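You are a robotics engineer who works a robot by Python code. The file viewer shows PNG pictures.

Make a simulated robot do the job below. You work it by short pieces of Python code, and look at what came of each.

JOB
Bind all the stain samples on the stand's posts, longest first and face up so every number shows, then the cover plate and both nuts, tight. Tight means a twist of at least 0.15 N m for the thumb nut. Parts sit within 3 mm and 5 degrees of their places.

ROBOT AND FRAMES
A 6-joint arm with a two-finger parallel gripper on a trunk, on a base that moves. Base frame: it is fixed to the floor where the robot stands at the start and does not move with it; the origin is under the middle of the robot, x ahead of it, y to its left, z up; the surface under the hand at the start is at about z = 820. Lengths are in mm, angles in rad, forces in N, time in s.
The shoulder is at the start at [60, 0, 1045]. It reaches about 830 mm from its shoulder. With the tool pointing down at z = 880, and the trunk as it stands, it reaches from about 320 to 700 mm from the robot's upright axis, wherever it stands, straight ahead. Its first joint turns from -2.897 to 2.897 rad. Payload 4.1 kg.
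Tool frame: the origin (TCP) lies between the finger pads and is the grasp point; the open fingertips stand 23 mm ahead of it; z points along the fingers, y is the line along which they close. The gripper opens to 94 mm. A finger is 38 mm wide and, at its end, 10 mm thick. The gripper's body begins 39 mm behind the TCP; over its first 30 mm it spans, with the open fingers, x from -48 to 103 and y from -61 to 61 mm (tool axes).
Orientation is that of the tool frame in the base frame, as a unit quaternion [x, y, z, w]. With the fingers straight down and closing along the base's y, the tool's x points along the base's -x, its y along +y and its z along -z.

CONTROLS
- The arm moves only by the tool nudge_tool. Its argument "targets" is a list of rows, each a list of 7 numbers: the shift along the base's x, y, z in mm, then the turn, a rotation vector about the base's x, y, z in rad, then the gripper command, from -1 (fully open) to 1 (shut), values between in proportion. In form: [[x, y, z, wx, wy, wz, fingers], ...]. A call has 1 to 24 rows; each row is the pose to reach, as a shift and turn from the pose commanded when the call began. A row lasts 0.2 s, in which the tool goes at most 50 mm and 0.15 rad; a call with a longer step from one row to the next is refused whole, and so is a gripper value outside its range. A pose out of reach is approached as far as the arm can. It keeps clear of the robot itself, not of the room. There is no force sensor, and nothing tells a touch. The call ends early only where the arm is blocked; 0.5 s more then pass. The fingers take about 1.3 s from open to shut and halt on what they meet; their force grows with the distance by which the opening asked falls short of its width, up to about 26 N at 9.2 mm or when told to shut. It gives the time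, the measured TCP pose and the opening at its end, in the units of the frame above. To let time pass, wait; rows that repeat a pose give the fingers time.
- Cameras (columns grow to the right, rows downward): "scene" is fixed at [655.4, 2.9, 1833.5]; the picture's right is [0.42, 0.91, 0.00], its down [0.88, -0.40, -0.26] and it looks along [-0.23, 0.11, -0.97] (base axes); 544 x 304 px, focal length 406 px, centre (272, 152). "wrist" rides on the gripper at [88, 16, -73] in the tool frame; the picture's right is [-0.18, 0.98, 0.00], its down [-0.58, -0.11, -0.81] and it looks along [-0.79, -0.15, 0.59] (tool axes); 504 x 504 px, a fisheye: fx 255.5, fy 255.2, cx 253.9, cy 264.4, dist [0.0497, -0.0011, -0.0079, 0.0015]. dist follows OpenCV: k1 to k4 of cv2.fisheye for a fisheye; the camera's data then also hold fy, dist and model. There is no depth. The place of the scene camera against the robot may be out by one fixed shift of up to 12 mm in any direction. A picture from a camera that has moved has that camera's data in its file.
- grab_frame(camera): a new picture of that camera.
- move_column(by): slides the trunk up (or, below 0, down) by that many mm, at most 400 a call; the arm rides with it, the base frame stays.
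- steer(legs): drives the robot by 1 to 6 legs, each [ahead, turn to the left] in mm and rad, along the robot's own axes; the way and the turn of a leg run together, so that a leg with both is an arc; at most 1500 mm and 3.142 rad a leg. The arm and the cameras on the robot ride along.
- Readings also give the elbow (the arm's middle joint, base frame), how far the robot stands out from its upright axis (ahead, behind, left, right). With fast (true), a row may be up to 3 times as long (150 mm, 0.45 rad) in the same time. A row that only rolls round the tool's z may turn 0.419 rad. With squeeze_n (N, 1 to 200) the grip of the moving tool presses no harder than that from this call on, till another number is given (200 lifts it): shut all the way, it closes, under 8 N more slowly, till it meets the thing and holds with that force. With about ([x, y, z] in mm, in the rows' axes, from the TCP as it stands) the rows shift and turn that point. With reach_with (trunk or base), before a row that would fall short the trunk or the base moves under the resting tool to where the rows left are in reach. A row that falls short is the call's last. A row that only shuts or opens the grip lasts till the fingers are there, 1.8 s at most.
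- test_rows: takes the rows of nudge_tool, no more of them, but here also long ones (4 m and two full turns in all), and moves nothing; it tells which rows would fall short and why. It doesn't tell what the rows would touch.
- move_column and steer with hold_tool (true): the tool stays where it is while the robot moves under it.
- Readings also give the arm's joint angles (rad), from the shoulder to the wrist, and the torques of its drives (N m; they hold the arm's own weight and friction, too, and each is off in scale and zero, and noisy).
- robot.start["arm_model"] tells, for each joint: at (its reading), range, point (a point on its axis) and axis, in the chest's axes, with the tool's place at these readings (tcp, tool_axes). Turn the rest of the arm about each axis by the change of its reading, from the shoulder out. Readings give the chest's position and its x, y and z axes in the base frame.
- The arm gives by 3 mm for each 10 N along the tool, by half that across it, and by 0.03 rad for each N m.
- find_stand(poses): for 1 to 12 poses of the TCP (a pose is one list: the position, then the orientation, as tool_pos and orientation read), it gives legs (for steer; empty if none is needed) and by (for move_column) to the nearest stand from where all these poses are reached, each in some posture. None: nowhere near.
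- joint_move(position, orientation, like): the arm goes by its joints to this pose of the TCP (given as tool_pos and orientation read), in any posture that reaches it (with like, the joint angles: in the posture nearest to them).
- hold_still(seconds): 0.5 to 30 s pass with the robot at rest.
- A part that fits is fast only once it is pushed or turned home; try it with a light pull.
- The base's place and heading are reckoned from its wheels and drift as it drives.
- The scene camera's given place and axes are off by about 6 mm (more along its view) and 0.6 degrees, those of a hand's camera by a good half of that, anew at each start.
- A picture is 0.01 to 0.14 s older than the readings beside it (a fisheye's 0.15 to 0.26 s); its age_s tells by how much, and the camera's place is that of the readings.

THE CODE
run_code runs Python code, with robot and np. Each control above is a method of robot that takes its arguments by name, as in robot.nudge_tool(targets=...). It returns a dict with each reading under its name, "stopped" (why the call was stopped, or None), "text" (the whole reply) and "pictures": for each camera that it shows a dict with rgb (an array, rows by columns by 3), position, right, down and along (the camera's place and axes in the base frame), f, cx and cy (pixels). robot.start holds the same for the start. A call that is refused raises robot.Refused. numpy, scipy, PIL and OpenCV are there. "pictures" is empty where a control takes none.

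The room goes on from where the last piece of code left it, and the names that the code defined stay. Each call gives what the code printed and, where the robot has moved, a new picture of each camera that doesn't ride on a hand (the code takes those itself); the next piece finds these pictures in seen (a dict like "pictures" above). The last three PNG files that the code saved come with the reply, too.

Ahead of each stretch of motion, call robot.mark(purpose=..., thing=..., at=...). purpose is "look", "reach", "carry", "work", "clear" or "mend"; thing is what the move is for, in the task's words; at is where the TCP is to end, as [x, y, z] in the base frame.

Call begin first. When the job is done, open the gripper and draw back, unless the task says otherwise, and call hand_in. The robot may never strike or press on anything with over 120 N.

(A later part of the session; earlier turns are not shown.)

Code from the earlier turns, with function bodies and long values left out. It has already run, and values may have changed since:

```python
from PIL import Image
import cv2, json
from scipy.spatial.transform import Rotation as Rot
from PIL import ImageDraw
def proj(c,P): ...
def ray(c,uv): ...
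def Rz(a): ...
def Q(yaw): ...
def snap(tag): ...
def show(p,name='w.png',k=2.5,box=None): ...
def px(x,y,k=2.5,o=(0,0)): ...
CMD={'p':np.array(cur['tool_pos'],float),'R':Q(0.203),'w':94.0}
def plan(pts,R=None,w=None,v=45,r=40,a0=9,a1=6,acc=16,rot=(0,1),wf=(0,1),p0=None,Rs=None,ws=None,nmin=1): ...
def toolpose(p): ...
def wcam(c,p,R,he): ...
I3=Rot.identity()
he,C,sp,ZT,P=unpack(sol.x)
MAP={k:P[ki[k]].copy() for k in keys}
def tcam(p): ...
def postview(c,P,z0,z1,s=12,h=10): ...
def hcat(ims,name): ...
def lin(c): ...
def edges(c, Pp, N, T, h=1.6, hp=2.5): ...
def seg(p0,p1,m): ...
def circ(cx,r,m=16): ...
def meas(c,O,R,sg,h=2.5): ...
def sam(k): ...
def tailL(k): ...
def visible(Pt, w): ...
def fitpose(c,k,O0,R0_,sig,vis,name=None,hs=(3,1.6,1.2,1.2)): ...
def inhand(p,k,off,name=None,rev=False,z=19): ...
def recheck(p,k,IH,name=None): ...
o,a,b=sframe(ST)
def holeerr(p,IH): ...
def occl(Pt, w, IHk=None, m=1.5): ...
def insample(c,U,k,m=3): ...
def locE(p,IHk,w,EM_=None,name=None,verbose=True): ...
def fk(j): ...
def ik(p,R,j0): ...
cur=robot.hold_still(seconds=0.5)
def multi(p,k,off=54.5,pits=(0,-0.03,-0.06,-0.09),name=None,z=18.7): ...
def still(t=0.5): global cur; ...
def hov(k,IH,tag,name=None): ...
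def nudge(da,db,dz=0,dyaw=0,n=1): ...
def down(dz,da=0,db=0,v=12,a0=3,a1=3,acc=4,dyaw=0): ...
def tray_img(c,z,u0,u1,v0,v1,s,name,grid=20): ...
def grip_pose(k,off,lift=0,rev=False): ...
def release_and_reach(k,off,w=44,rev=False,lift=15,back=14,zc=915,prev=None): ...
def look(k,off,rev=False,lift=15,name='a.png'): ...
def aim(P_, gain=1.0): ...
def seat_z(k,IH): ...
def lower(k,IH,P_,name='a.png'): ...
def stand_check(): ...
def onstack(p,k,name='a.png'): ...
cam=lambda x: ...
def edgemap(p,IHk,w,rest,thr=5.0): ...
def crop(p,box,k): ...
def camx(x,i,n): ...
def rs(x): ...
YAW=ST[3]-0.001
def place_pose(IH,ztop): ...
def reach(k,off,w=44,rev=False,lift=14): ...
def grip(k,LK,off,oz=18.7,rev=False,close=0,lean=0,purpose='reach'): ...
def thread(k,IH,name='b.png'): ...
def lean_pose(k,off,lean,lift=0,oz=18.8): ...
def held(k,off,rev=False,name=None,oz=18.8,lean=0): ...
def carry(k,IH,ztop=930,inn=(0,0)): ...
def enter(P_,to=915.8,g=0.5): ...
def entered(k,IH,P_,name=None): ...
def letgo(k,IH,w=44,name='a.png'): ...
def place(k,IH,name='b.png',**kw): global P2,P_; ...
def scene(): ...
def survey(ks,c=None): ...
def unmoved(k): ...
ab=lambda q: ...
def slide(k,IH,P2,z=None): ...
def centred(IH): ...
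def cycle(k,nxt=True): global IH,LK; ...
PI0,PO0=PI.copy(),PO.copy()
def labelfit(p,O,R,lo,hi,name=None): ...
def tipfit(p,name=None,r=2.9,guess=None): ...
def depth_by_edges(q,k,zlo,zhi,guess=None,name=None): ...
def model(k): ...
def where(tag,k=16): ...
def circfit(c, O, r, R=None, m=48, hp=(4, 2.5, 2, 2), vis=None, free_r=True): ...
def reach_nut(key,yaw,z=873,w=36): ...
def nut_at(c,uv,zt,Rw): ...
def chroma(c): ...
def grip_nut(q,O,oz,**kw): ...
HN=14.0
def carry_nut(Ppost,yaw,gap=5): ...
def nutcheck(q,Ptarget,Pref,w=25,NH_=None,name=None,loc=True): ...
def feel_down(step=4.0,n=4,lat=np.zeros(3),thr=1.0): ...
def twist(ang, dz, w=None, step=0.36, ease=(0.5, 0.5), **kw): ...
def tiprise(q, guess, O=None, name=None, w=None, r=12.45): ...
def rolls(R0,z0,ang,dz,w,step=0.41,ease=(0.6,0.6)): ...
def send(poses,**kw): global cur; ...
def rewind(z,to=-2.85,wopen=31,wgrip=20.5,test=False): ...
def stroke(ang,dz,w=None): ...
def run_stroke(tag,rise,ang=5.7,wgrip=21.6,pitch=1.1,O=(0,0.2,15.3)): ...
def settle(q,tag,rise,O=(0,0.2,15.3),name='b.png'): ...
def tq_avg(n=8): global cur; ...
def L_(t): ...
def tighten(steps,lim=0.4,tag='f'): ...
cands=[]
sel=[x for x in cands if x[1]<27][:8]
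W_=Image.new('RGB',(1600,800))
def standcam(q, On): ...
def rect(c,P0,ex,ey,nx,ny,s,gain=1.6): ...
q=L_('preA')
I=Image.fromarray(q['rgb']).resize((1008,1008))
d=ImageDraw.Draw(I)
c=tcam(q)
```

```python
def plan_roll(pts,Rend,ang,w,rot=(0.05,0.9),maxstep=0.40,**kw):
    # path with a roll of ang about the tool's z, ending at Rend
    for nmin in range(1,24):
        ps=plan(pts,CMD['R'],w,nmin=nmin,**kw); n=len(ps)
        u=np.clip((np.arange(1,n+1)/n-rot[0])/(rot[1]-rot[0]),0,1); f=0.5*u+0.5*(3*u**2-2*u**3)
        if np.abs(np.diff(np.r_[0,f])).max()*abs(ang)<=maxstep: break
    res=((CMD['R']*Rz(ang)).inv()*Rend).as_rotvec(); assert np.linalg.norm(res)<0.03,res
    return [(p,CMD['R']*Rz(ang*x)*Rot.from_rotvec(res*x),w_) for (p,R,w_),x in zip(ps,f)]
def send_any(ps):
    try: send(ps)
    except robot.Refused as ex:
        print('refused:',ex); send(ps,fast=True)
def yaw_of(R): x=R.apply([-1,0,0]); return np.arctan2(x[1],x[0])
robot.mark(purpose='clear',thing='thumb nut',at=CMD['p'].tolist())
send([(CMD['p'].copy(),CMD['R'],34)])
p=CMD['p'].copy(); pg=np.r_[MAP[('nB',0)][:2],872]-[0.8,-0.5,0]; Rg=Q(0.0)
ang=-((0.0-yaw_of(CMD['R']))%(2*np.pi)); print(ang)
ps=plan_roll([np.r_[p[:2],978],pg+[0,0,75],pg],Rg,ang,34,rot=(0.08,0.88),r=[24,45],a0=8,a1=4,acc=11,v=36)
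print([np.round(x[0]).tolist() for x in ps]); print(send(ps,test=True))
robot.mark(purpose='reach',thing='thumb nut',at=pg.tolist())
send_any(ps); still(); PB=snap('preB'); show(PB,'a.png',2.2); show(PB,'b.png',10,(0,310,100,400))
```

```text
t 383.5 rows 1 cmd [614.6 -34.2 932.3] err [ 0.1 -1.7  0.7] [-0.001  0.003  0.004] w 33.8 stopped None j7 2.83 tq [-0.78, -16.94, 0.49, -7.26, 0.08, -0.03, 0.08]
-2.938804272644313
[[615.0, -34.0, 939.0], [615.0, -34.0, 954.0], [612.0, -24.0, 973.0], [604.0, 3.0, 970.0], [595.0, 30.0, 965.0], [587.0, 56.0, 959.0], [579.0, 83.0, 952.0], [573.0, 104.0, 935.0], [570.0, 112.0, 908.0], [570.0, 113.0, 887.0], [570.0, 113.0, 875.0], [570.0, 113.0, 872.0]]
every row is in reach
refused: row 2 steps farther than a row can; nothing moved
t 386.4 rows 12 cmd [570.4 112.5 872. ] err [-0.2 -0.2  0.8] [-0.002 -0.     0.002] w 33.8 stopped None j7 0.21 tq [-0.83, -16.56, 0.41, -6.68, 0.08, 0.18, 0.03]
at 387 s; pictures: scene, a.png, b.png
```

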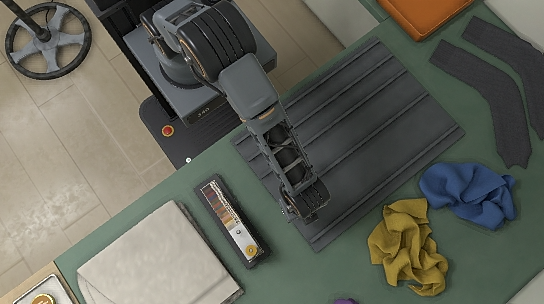

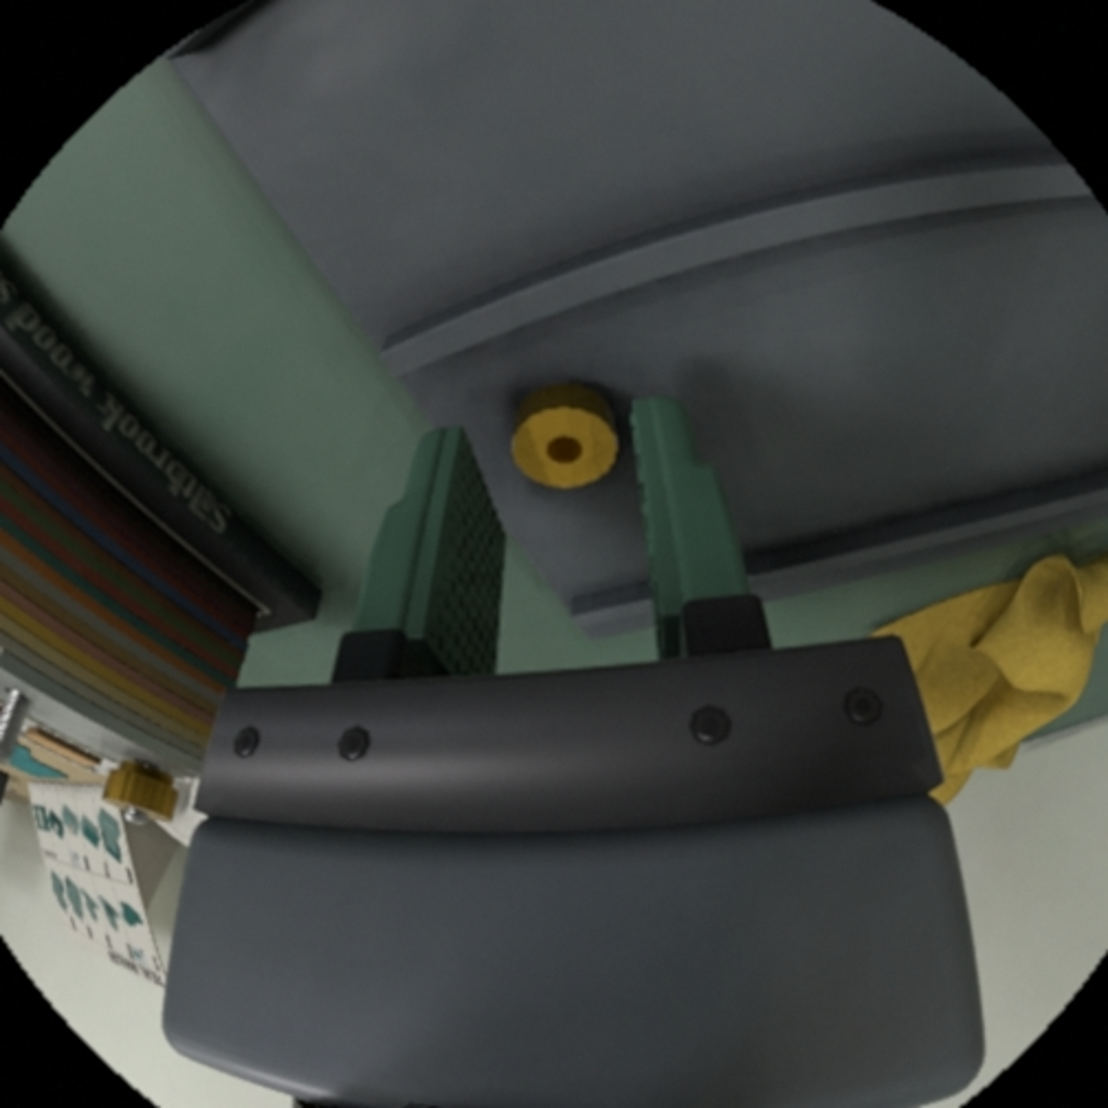

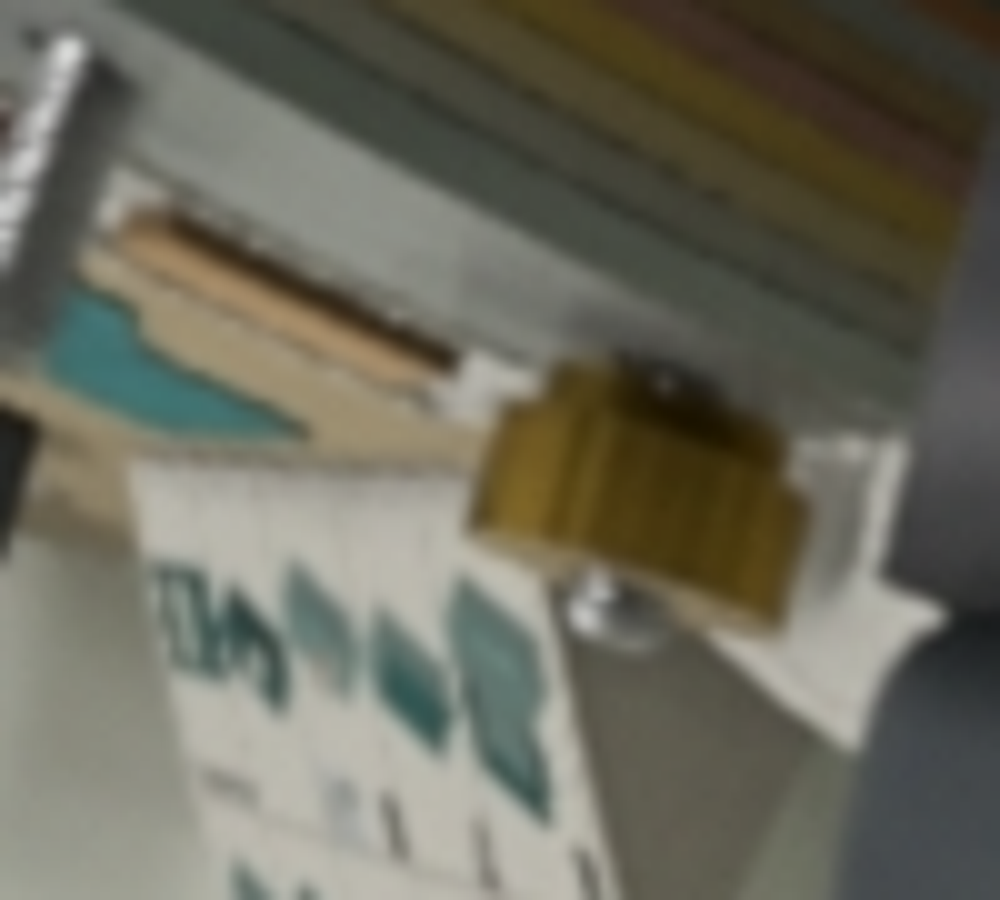

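```python
def side_views(q,n1='a.png',n2='b.png'):
    pa,Ra=toolpose(q); c=wcam(q,pa,Ra,he); O=np.r_[PO0[:2],0]
    I=rect(c,O-90*a+18*b+[0,0,930],a,(0,0,-1),120,115,10,1.5); d=ImageDraw.Draw(I)
    for z in range(820,930,4): d.line([(500,(930-z)*10),(540,(930-z)*10)],fill='cyan'); d.text((545,(930-z)*10-5),str(z),fill='red')
    I.save(n1)
    v=(O-c['position'])*[1,1,0]; v/=np.linalg.norm(v); ex=np.array([v[1],-v[0],0])
    I=rect(c,O-25*ex+[0,0,930],ex,(0,0,-1),50,40,24,1.5); d=ImageDraw.Draw(I)
    for z in range(892,930,2): d.line([(0,(930-z)*24),(60,(930-z)*24)],fill='cyan'); d.text((65,(930-z)*24-5),str(z),fill='red')
    I.save(n2); print('cam',np.round(c['position'],1),'elev',(c['position'][2]-903)/np.linalg.norm((O-c['position'])[:2]))
side_views(PB)
```

```text
cam [484.7 128.1 944. ] elev 0.19598747990071536
at 387 s; pictures: a.png, b.png
```

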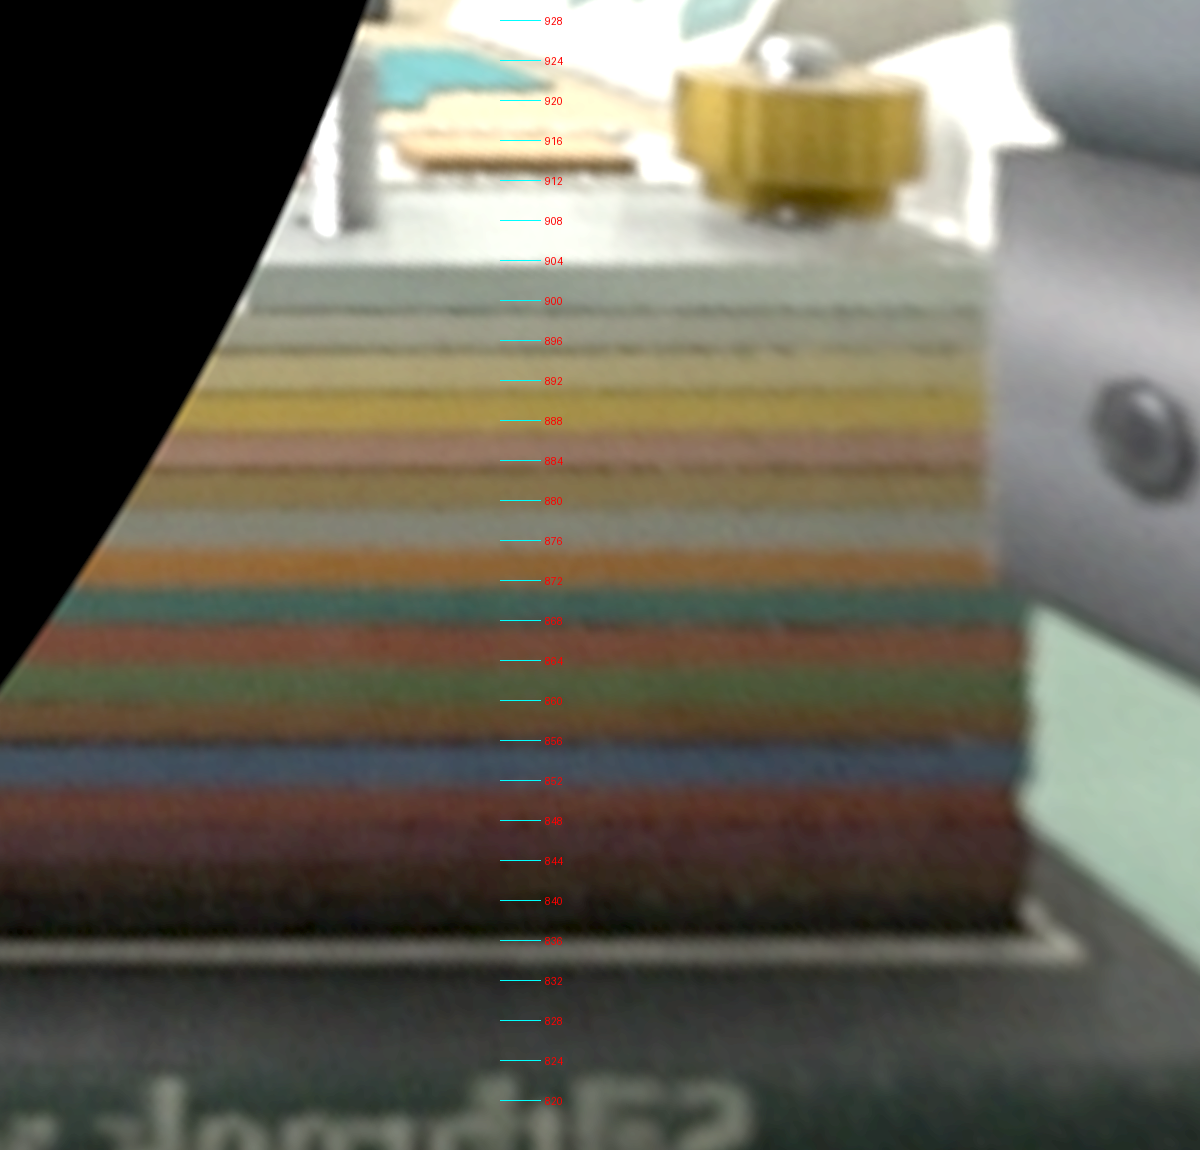

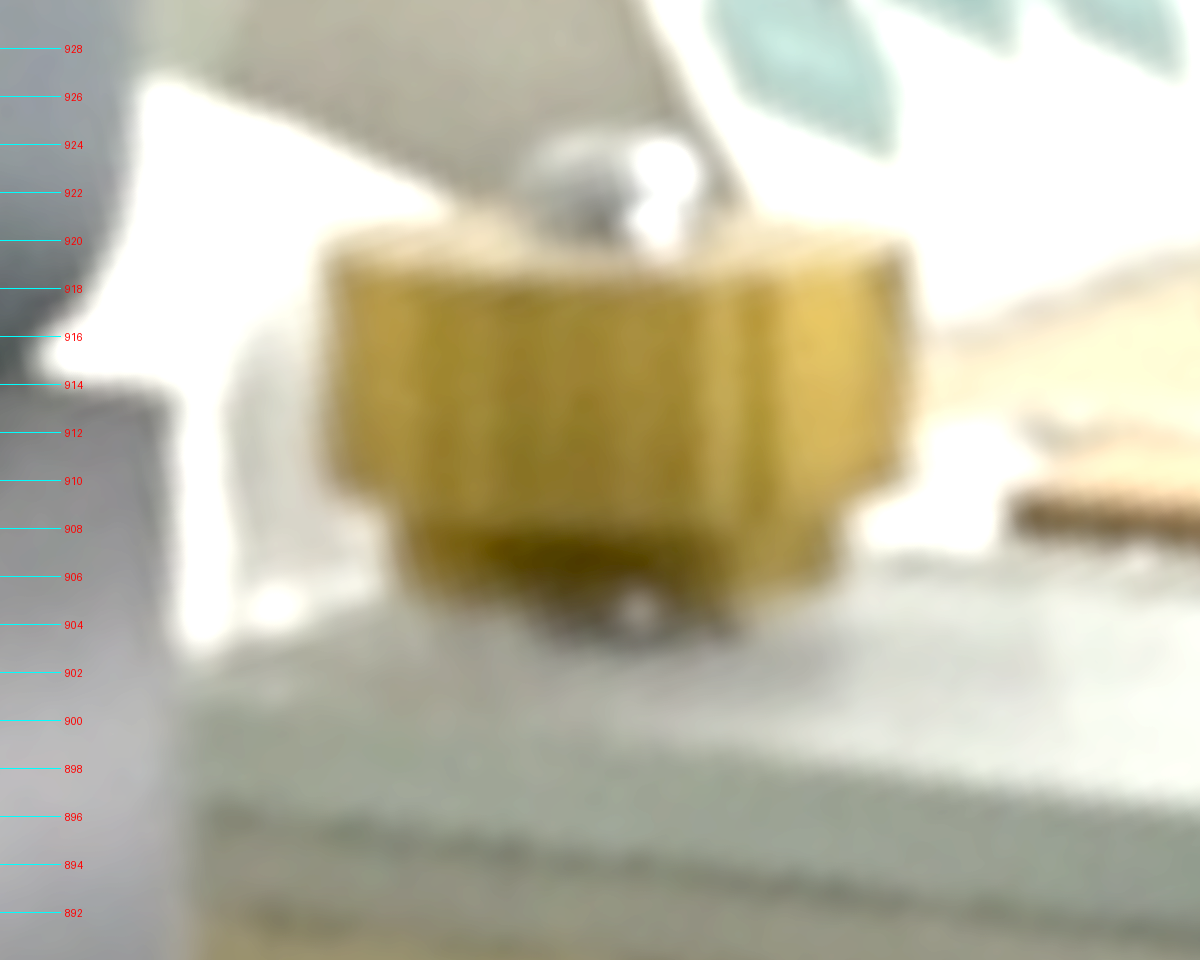

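```python
c=tcam(PB); pa,Ra=toolpose(PB); Rw=Ra.inv()*Rz(0.215); print(pa,Ra.inv().apply(np.r_[MAP[('nB',0)][:2],839.8]-pa))
for zt in(31,32,33,34):
    o1,o2=nut_at(c,px(564,449,2.2),zt,Rw); print(zt,o1[0].round(2),round(o1[1],2),o2[0].round(2),round(o2[1],2),o2[2:])
r=[]
for u,v0,v1 in((543.8,-20,40),(551.4,-20,40),(658.5,25,70),(666,25,70)):
    m=meas(c,Ra.inv().apply(np.array([0,0,834.])-pa),Rw,seg((u,v0),(u,v1),20),2.5); r.append(np.median(m[:,0])); print(u,len(m),m[:,0].round(1))
```

```text
[570.61823631 112.11092861 872.49106386] [-0.52332377 -0.029447   32.69189196]
31 [ 0.6   0.96 31.  ] 4.1 [ 0.63  0.99 31.  ] 12.41 (48, 0.12465931617172227)
32 [-0.23  0.81 32.  ] 4.14 [-0.2   0.84 32.  ] 12.53 (48, 0.12229648776848001)
33 [-1.06  0.67 33.  ] 4.18 [-1.03  0.7  33.  ] 12.65 (48, 0.124346273126929)
34 [-1.89  0.52 34.  ] 4.22 [-1.86  0.55 34.  ] 12.77 (48, 0.1264792946565389)
543.8 20 [543.3 543.2 543.3 543.3 543.2 543.3 543.3 543.3 543.3 543.3 543.3 543.3 543.3 543.3 543.3 543.2 543.3 543.3 543.3 543.3]
551.4 20 [550.9 550.7 550.8 550.8 550.7 550.8 550.9 550.7 550.8 550.8 550.9 550.9 550.8 550.8 550.9 550.9 550.8 550.9 550.9 550.8]
658.5 20 [659.6 659.8 659.9 659.7 659.9 659.7 659.6 659.8 659.7 659.9 659.8 660.  660.  659.9 659.8 659.8 659.6 659.7 659.6 659.9]
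666 13 [667.3 667.7 663.9 666.9 666.2 667.  668.1 667.4 667.7 667.3 667.5 667.3 667.6]
at 387 s; pictures: none, as the robot has not moved
```

```python
grip_nut(PB,(0.03,0.8,32.2),15.5)
still(); GB=snap('gripB'); c=tcam(GB); Rw=toolpose(GB)[1].inv()*Rz(0.215); print(toolpose(GB)[0])
for zt in(14,15,16,17,18):
    d=ray(c,proj(c,np.array([-0.4,0.2,15.8]))); P=c['position']+d*(zt-c['position'][2])/d[2]
    o1=circfit(c,P,4.1,Rw); o2=circfit(c,P,12.5,Rw); print(zt,o1[0].round(2),round(o1[1],2),o2[0].round(2),round(o2[1],2),o2[2:])
side_views(GB); show(GB,'c.png',10,(200,160,310,270))
```

```text
t 388.7 rows 4 cmd [570.2 113.  855.5] err [-0.8 -2.6 -0.3] [-0.002 -0.     0.   ] w 23.5 stopped None j7 0.20 tq [-0.29, -16.4, 0.36, -6.15, 0.07, 0.02, 0.09]
[569.94345791 110.60183731 855.83522704]
14 [ 0.87  0.46 14.  ] 4.08 [ 0.85  0.52 14.  ] 12.24 (42, 0.12377471554127203)
15 [-0.12  0.28 15.  ] 4.12 [-0.14  0.33 15.  ] 12.38 (43, 0.13300728973132372)
16 [-1.11  0.1  16.  ] 4.17 [-1.14  0.15 16.  ] 12.52 (43, 0.13207956795458373)
17 [-2.11 -0.08 17.  ] 4.22 [-2.13 -0.02 17.  ] 12.67 (42, 0.1262874645641163)
18 [-3.1  -0.26 18.  ] 4.27 [-3.12 -0.2  18.  ] 12.81 (42, 0.12943527249189632)
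cam [484.1 126.8 927.4] elev 0.11682004506214391
at 389 s; pictures: scene, a.png, b.png, c.png
```

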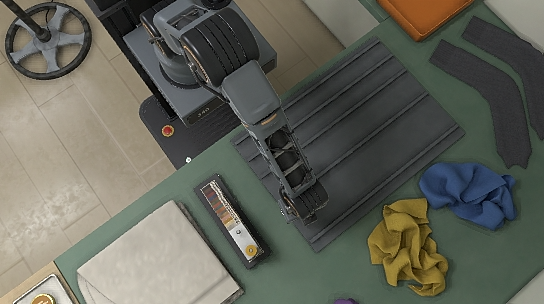

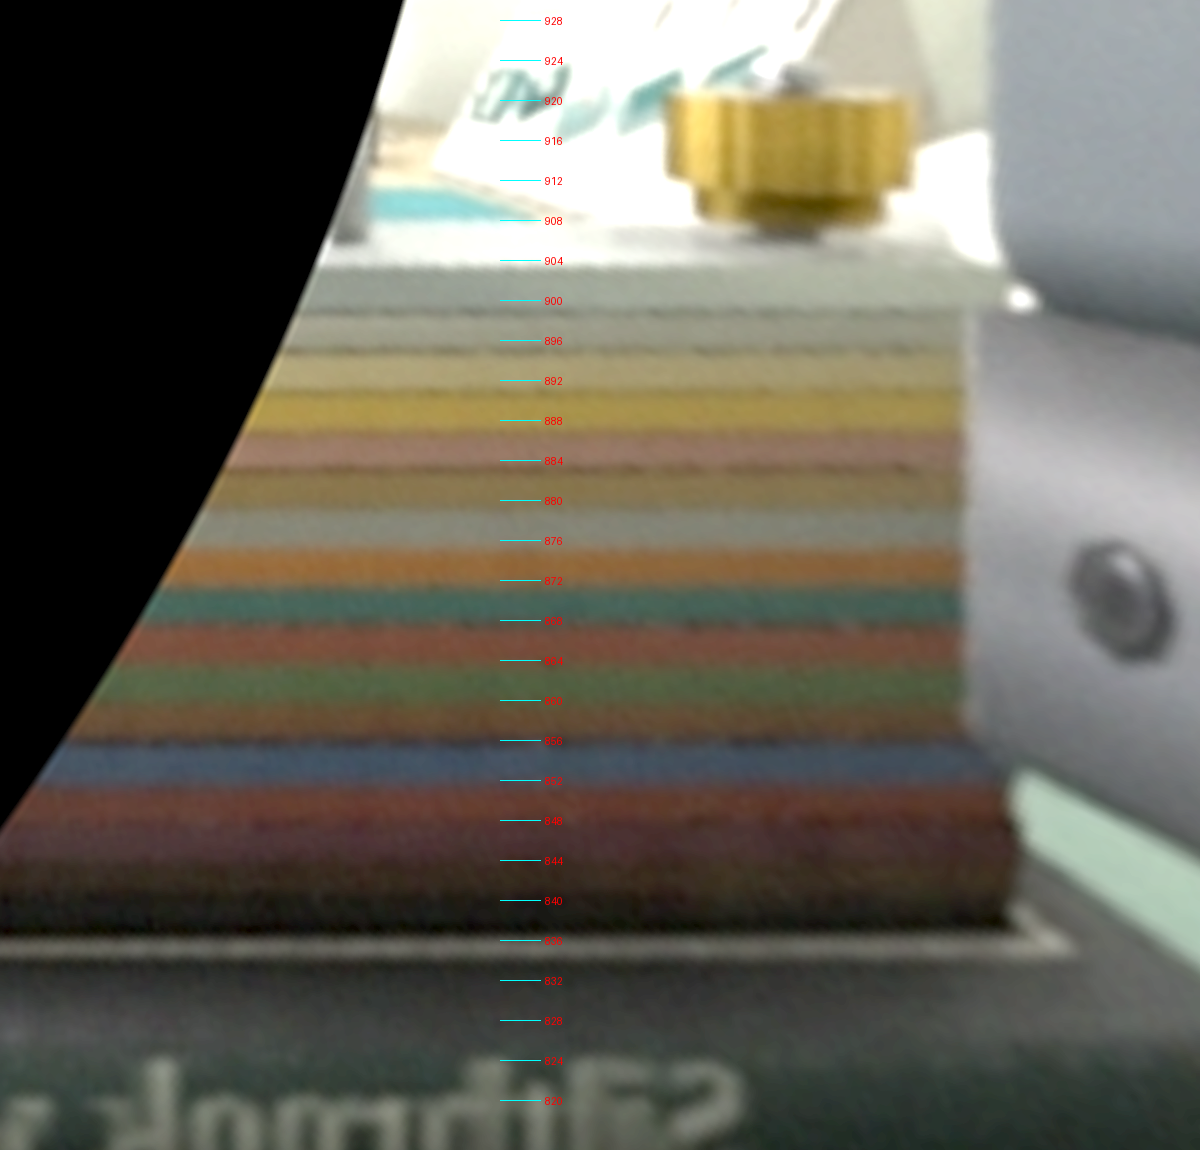

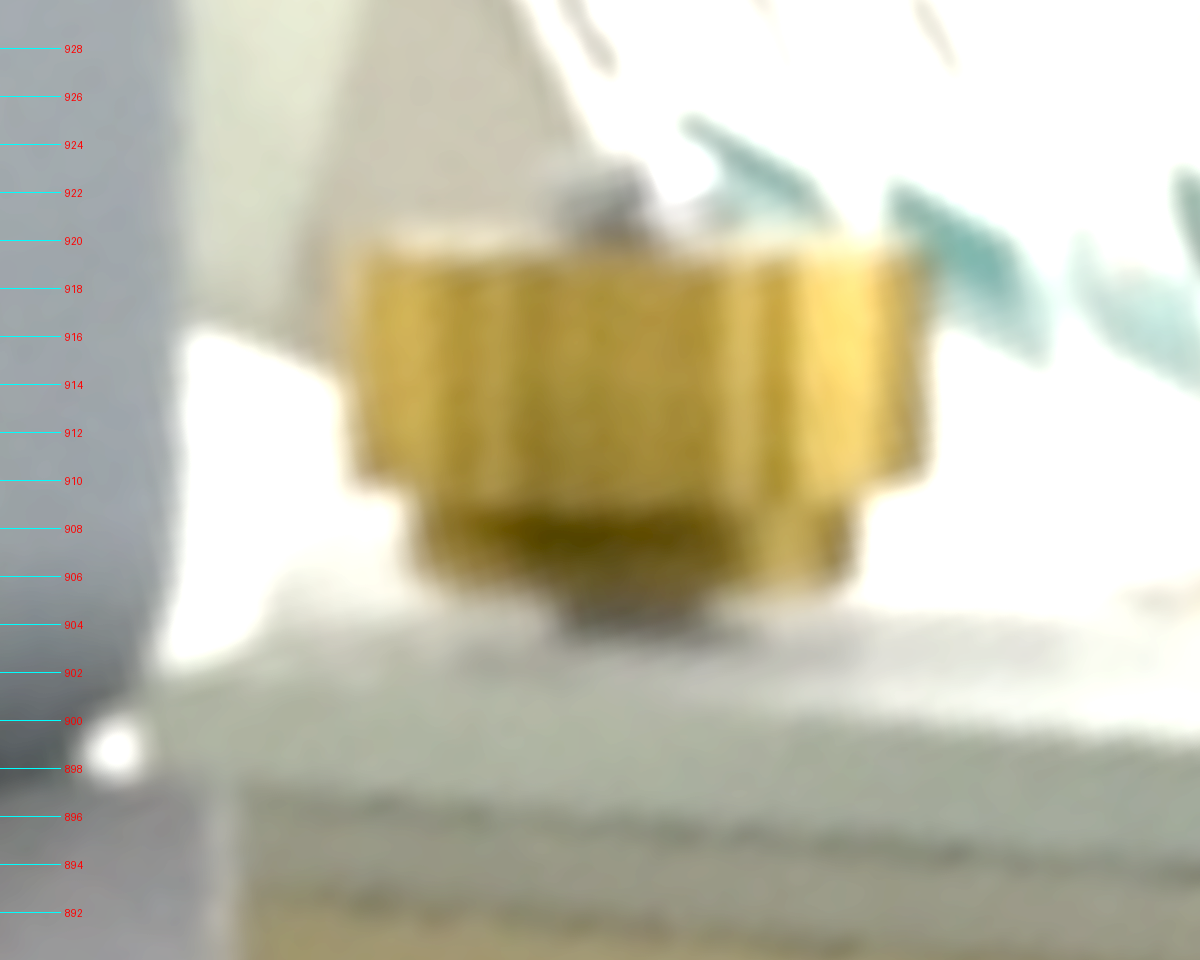

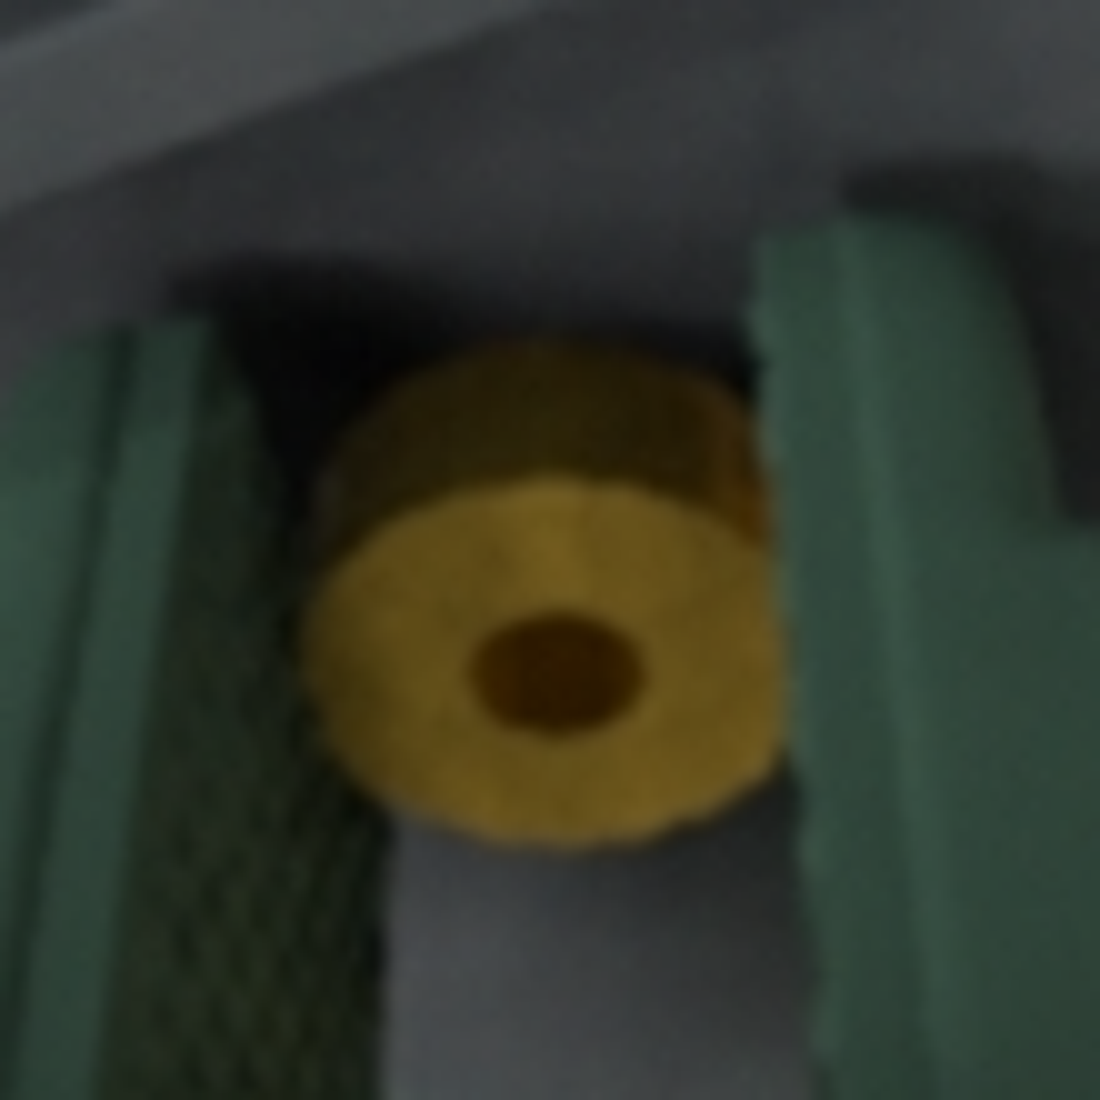

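```python
NH=np.array([-0.6,0.24,15.5]); AX=dict(p=np.array([565.8,-43.0]),e=np.zeros(3))
yawB=2.743; Rt=Q(yawB); p=CMD['p'].copy(); pt=np.r_[AX['p'],957.0]-Rt.apply([-0.2,0,0])
ps=plan_roll([(p[0],p[1],pt[2]+20),pt+[0,0,24],pt+[0,0,9]],Rt,-yawB,0,rot=(0.12,0.92),r=[60,14],a0=8,a1=7,acc=10,v=32)
ps+=[(pt+[0,0,z],Rt,0) for z in(5.5,3,1.2,0)]
print([np.round(x[0]).tolist() for x in ps]); print(send(ps,test=True))
robot.mark(purpose='carry',thing='thumb nut',at=pt.tolist())
send(ps,fast=True); still(); HB=snap('hB'); show(HB,'a.png',3,(0,0,504,340)); print(cur['joint angles'])
```

```text
[[570.0, 113.0, 863.0], [570.0, 113.0, 879.0], [570.0, 113.0, 904.0], [570.0, 112.0, 932.0], [570.0, 101.0, 959.0], [569.0, 78.0, 974.0], [568.0, 50.0, 979.0], [568.0, 21.0, 979.0], [567.0, -7.0, 980.0], [566.0, -31.0, 981.0], [566.0, -43.0, 972.0], [566.0, -43.0, 966.0], [566.0, -43.0, 962.0], [566.0, -43.0, 960.0], [566.0, -43.0, 958.0], [566.0, -43.0, 957.0]]
every row is in reach
t 392.7 rows 16 cmd [566.  -43.1 957. ] err [-0.6 -0.1  0.2] [ 0.002 -0.002  0.004] w 23.3 stopped None j7 -2.88 tq [-0.41, -15.04, 0.3, -7.57, 0.06, -0.04, 0.06]
[0.335, 0.452, 0.0, 1.772, 0.002, 0.916, -2.88]
at 393 s; pictures: scene, a.png
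```

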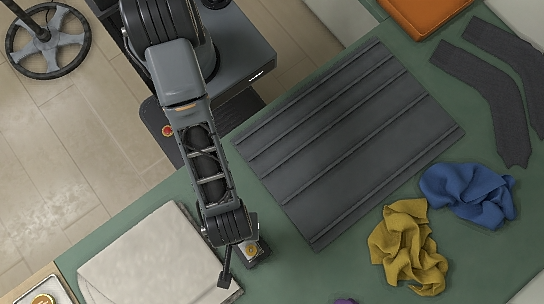

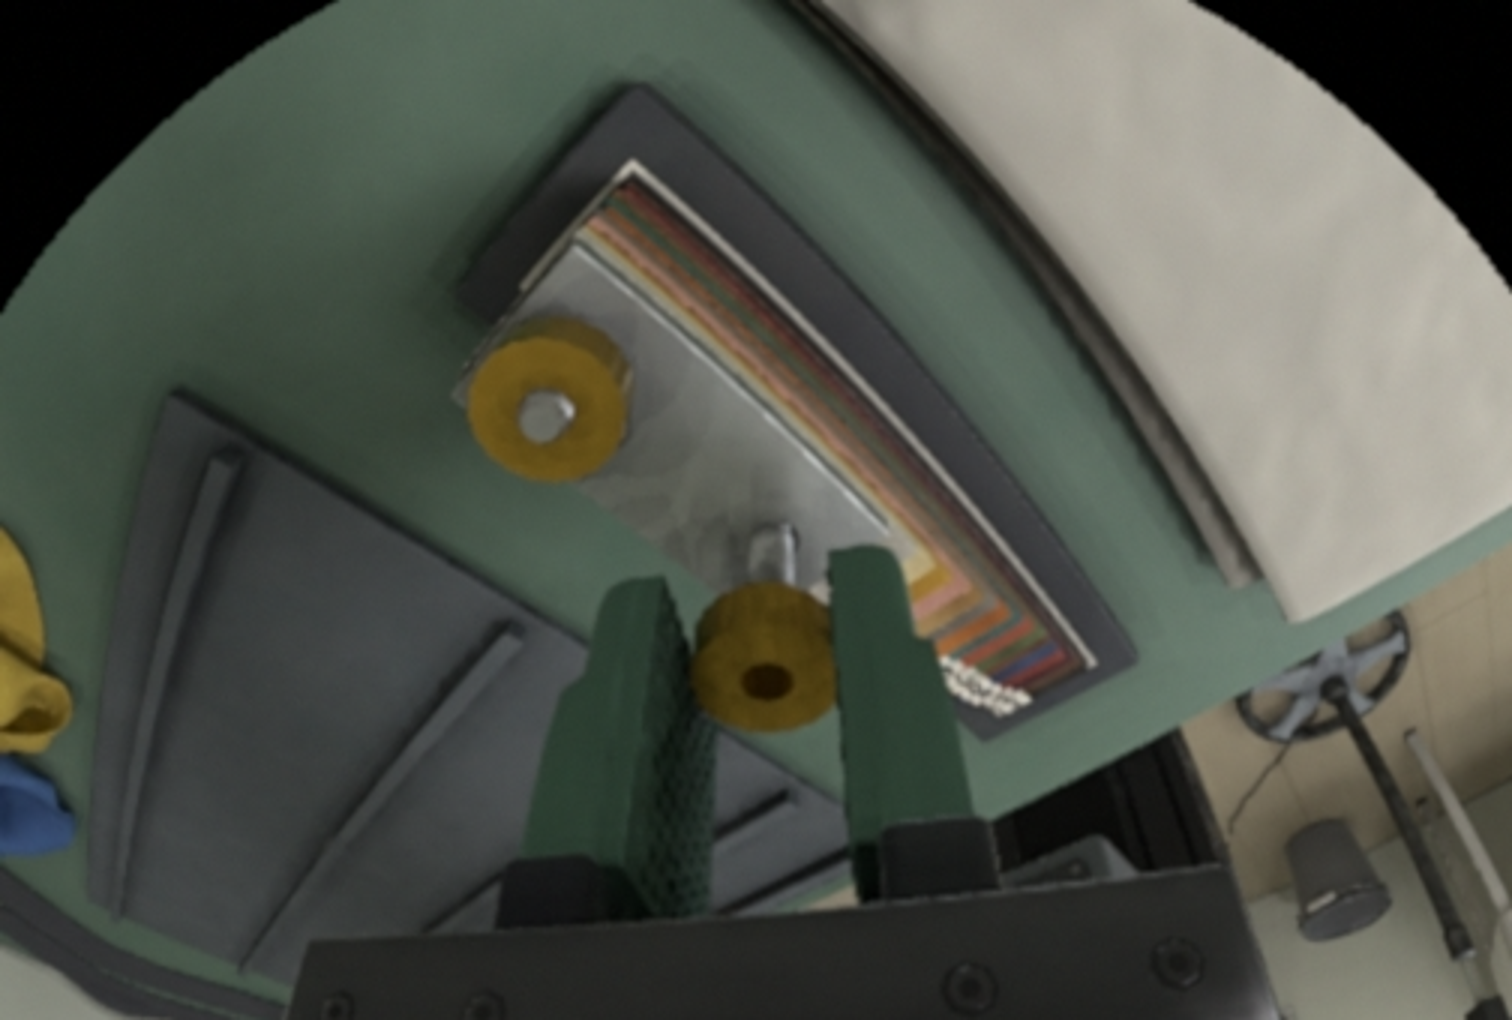

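```python
def checkB(q,name=None,NHz=15.5):
    c=tcam(q); pa,Ra=toolpose(q); Rw=Ra.inv()*Rz(YAW)
    h=circfit(c,np.array([-0.6,0.24,NHz]),4.15,I3,m=24,hp=(3,2.2,1.8),free_r=False)[0]
    T0=Ra.inv().apply(np.r_[PO0[:2],919.0]-pa); n=circfit(c,T0,12.45,Rw,hp=(5,3,2,2))
    c0=np.array(c['position']); out=[]
    for nm,P in(('by reading',n[0]),('by size',c0+(n[0]-c0)*12.45/n[1])):
        tipI=P+Rw.apply([-50,0,4.0]); e=Rw.inv().apply(h+[0,0,HN]-tipI); out.append(e); print(nm,P.round(2),'r %.2f'%n[1],'nut bottom - tip',e.round(2))
    print('in hand',h.round(2),'read-cmd',(pa-CMD['p']).round(2))
    if name:
        tipI=n[0]+Rw.apply([-50,0,4.0]); box=(140,90,300,260); I=Image.fromarray(q['rgb']).crop(box).resize((1120,1190),Image.BICUBIC); d=ImageDraw.Draw(I); Pp,N,T=circ(0,1,24); Nw=Rw.apply(N)
        for u in (proj(c,np.r_[n[0]+n[1]*Nw,h+4.15*N,tipI+Rw.apply([0,0,-20.3])+4*Nw])+.5-box[:2])*7: d.ellipse([u[0]-1.5,u[1]-1.5,u[0]+1.5,u[1]+1.5],fill='cyan')
        I.save(name)
    return out
eb=checkB(HB,'b.png')
```

```text
by reading [ 41.92 -26.65  38.49] r 12.46 nut bottom - tip [-0.31  0.77  4.84]
by size [ 41.96 -26.6   38.37] r 12.46 nut bottom - tip [-0.32  0.83  4.73]
in hand [-0.58  0.23 15.5 ] read-cmd [-0.42 -0.59  0.35]
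at 393 s; pictures: b.png
```

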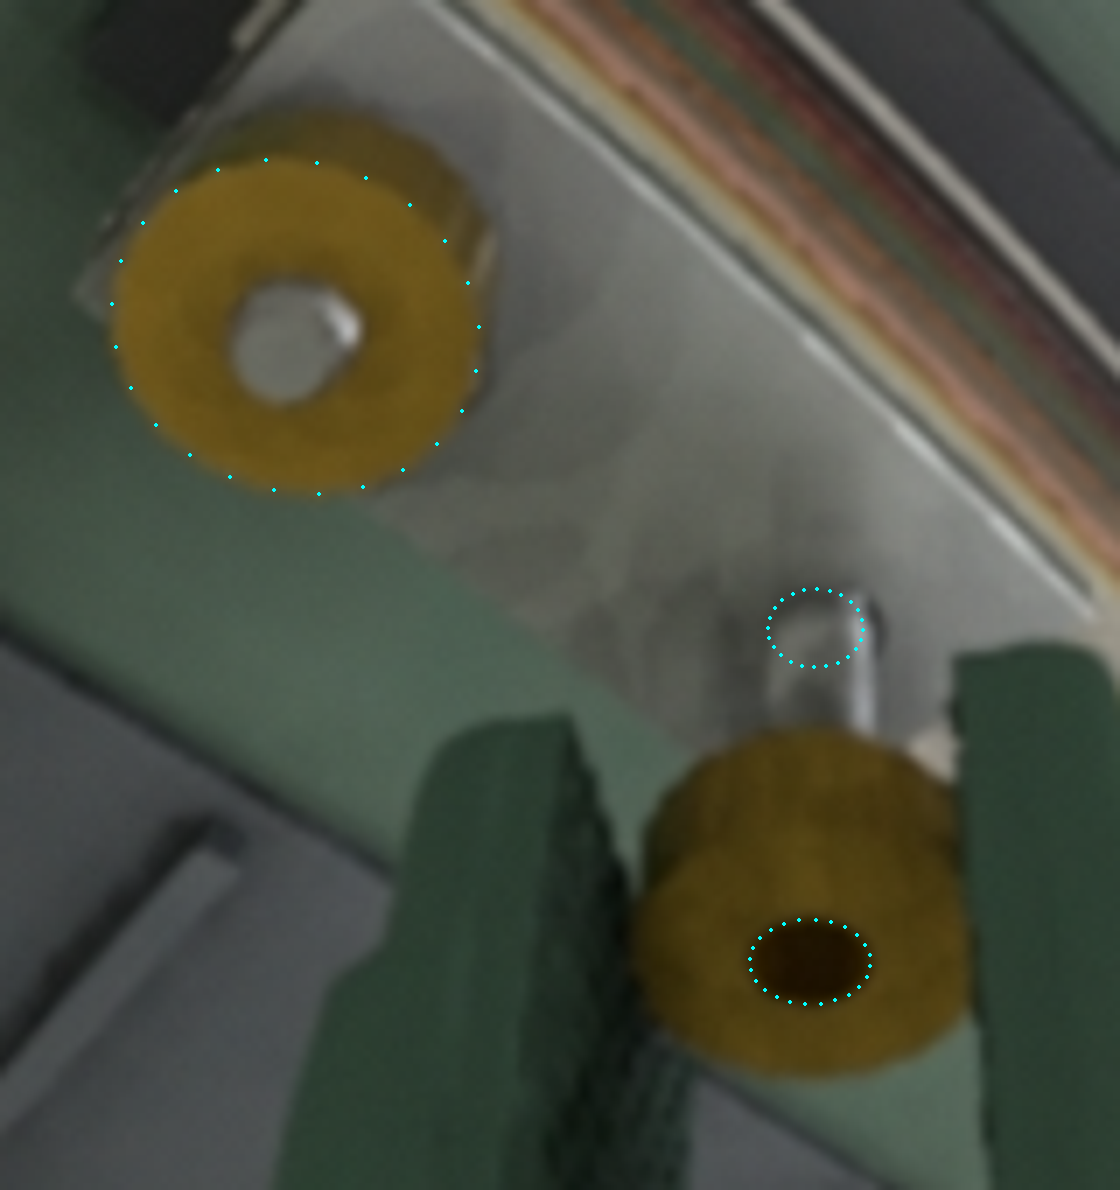

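```python
tq0=np.array(cur['joint torques']); p0=CMD['p'].copy(); d=0.1*a-0.75*b
robot.mark(purpose='carry',thing='thumb nut',at=(p0+d-[0,0,19]).tolist())
send([(p0+d-[0,0,9*f],CMD['R'],0) for f in(.1,.28,.46,.64,.82,1)])
still(); q=snap('inB'); dq=np.array(cur['joint torques'])-tq0; print(dq); eb=checkB(q,'b.png')
```

```text
t 394.7 rows 6 cmd [566.2 -43.8 948. ] err [ 0.7 -1.3 -0.3] [ 0.002 -0.002  0.002] w 23.3 stopped None j7 -2.88 tq [-0.56, -15.13, 0.31, -7.69, 0.09, -0.07, 0.01]
[ 0.02 -0.08  0.19  0.45  0.02 -0.03  0.06]
by reading [ 40.97 -27.49  28.77] r 12.34 nut bottom - tip [ 0.09 -0.4  -4.85]
by size [ 40.58 -27.87  29.66] r 12.34 nut bottom - tip [ 0.21 -0.94 -3.96]
in hand [-0.56  0.2  15.5 ] read-cmd [ 0.34 -1.84 -0.34]
at 395 s; pictures: scene, b.png
```

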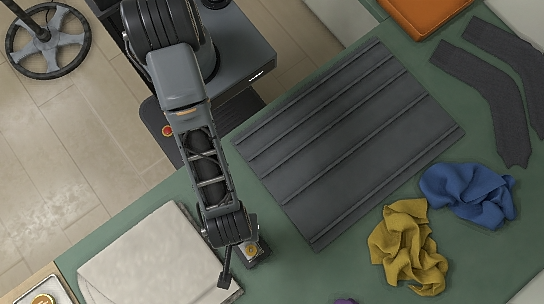

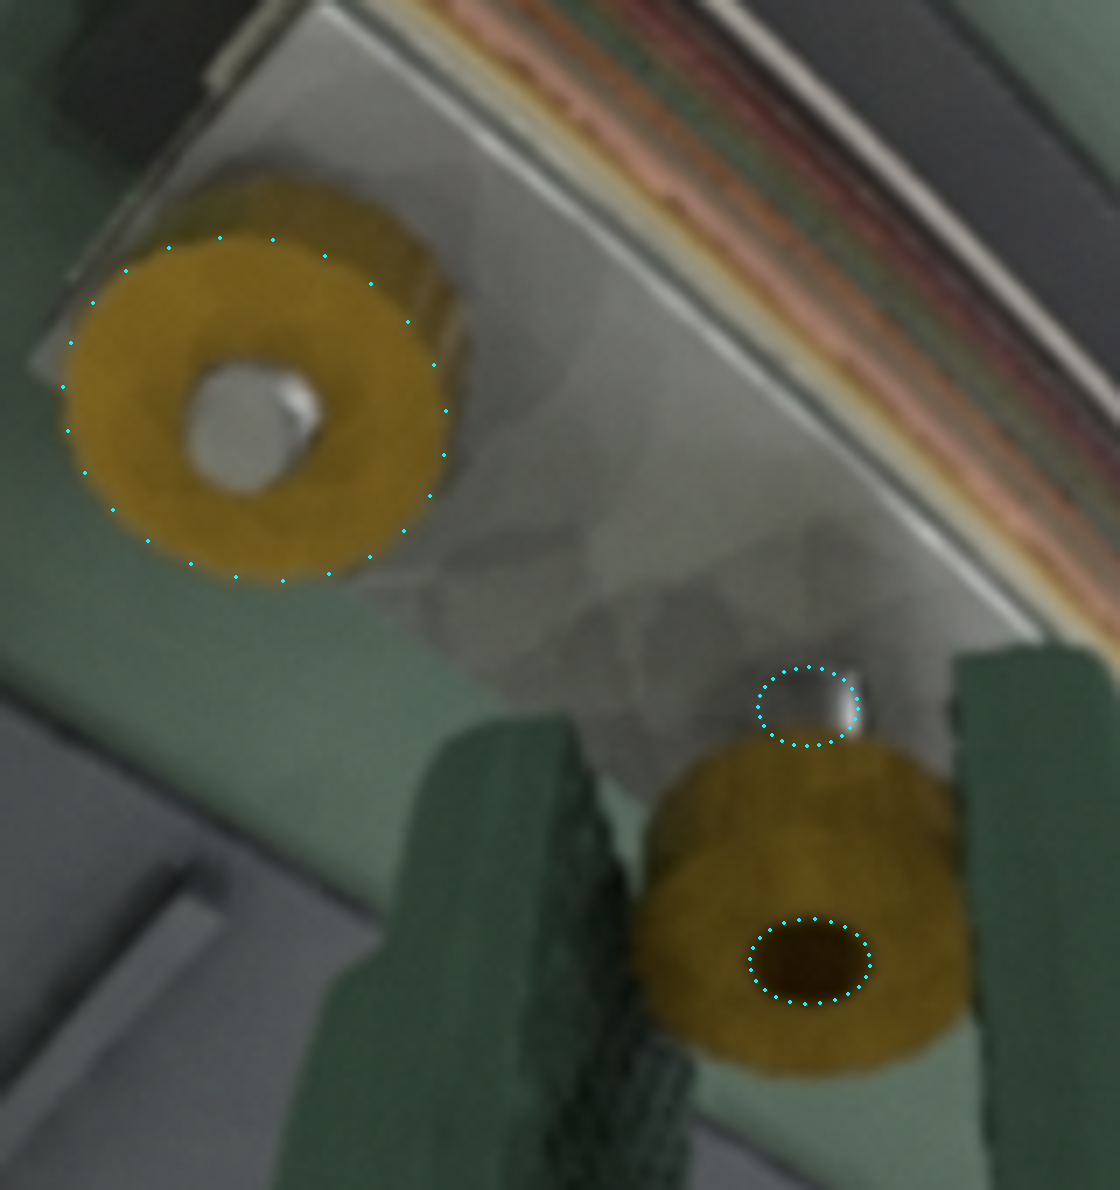

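```python
AX=dict(p=np.array([565.95,-43.4]),e=np.zeros(3))
p0=CMD['p'].copy(); tg=np.r_[AX['p']+[0.15,-0.05],937.3]
robot.mark(purpose='carry',thing='thumb nut',at=tg.tolist())
send([(np.r_[tg[:2],p0[2]+(tg[2]-p0[2])*f],CMD['R'],0) for f in(.2,.5,.8,1)])
q=snap('inB2'); On,rise=tiprise(q,-1,O=(-0.6,0.24,15.5),name='a.png'); print(np.array(cur['joint torques'])-tq0)
RB=[rise]
if rise>-2.5:
    stroke(5.73,-0.9)
    q=snap('tB1'); On,rise=tiprise(q,0.4,O=(-0.6,0.24,15.5),name='b.png'); RB.append(rise); show(q,'c.png',3,(0,0,504,340))
```

```text
t 396.1 rows 4 cmd [566.1 -43.4 937.3] err [ 0.2 -1.   3. ] [-0.001 -0.006  0.004] w 23.3 stopped None j7 -2.88 tq [-0.41, -11.96, 0.08, -5.42, 0.23, -0.29, 0.02]
inB2 nut [-0.41  0.28 15.5 ] 41 tip above nut top -2.10 dy -0.10 tcp z 940.3 j7 -2.882
[ 0.43  3.17 -0.18  2.28  0.18 -0.3  -0.03]
t 399.6 rows 15 cmd [566.  -43.4 936.4] err [ 0.4 -0.9  2.6] [ 0.002  0.    -0.002] w 23.3 stopped None j7 2.85 tq [-0.5, -13.14, 0.25, -6.18, 0.17, -0.25, 0.08]
tB1 nut [-0.32  0.19 15.5 ] 31 tip above nut top 0.19 dy 0.11 tcp z 939.0 j7 2.85
at 400 s; pictures: scene, a.png, b.png, c.png
```

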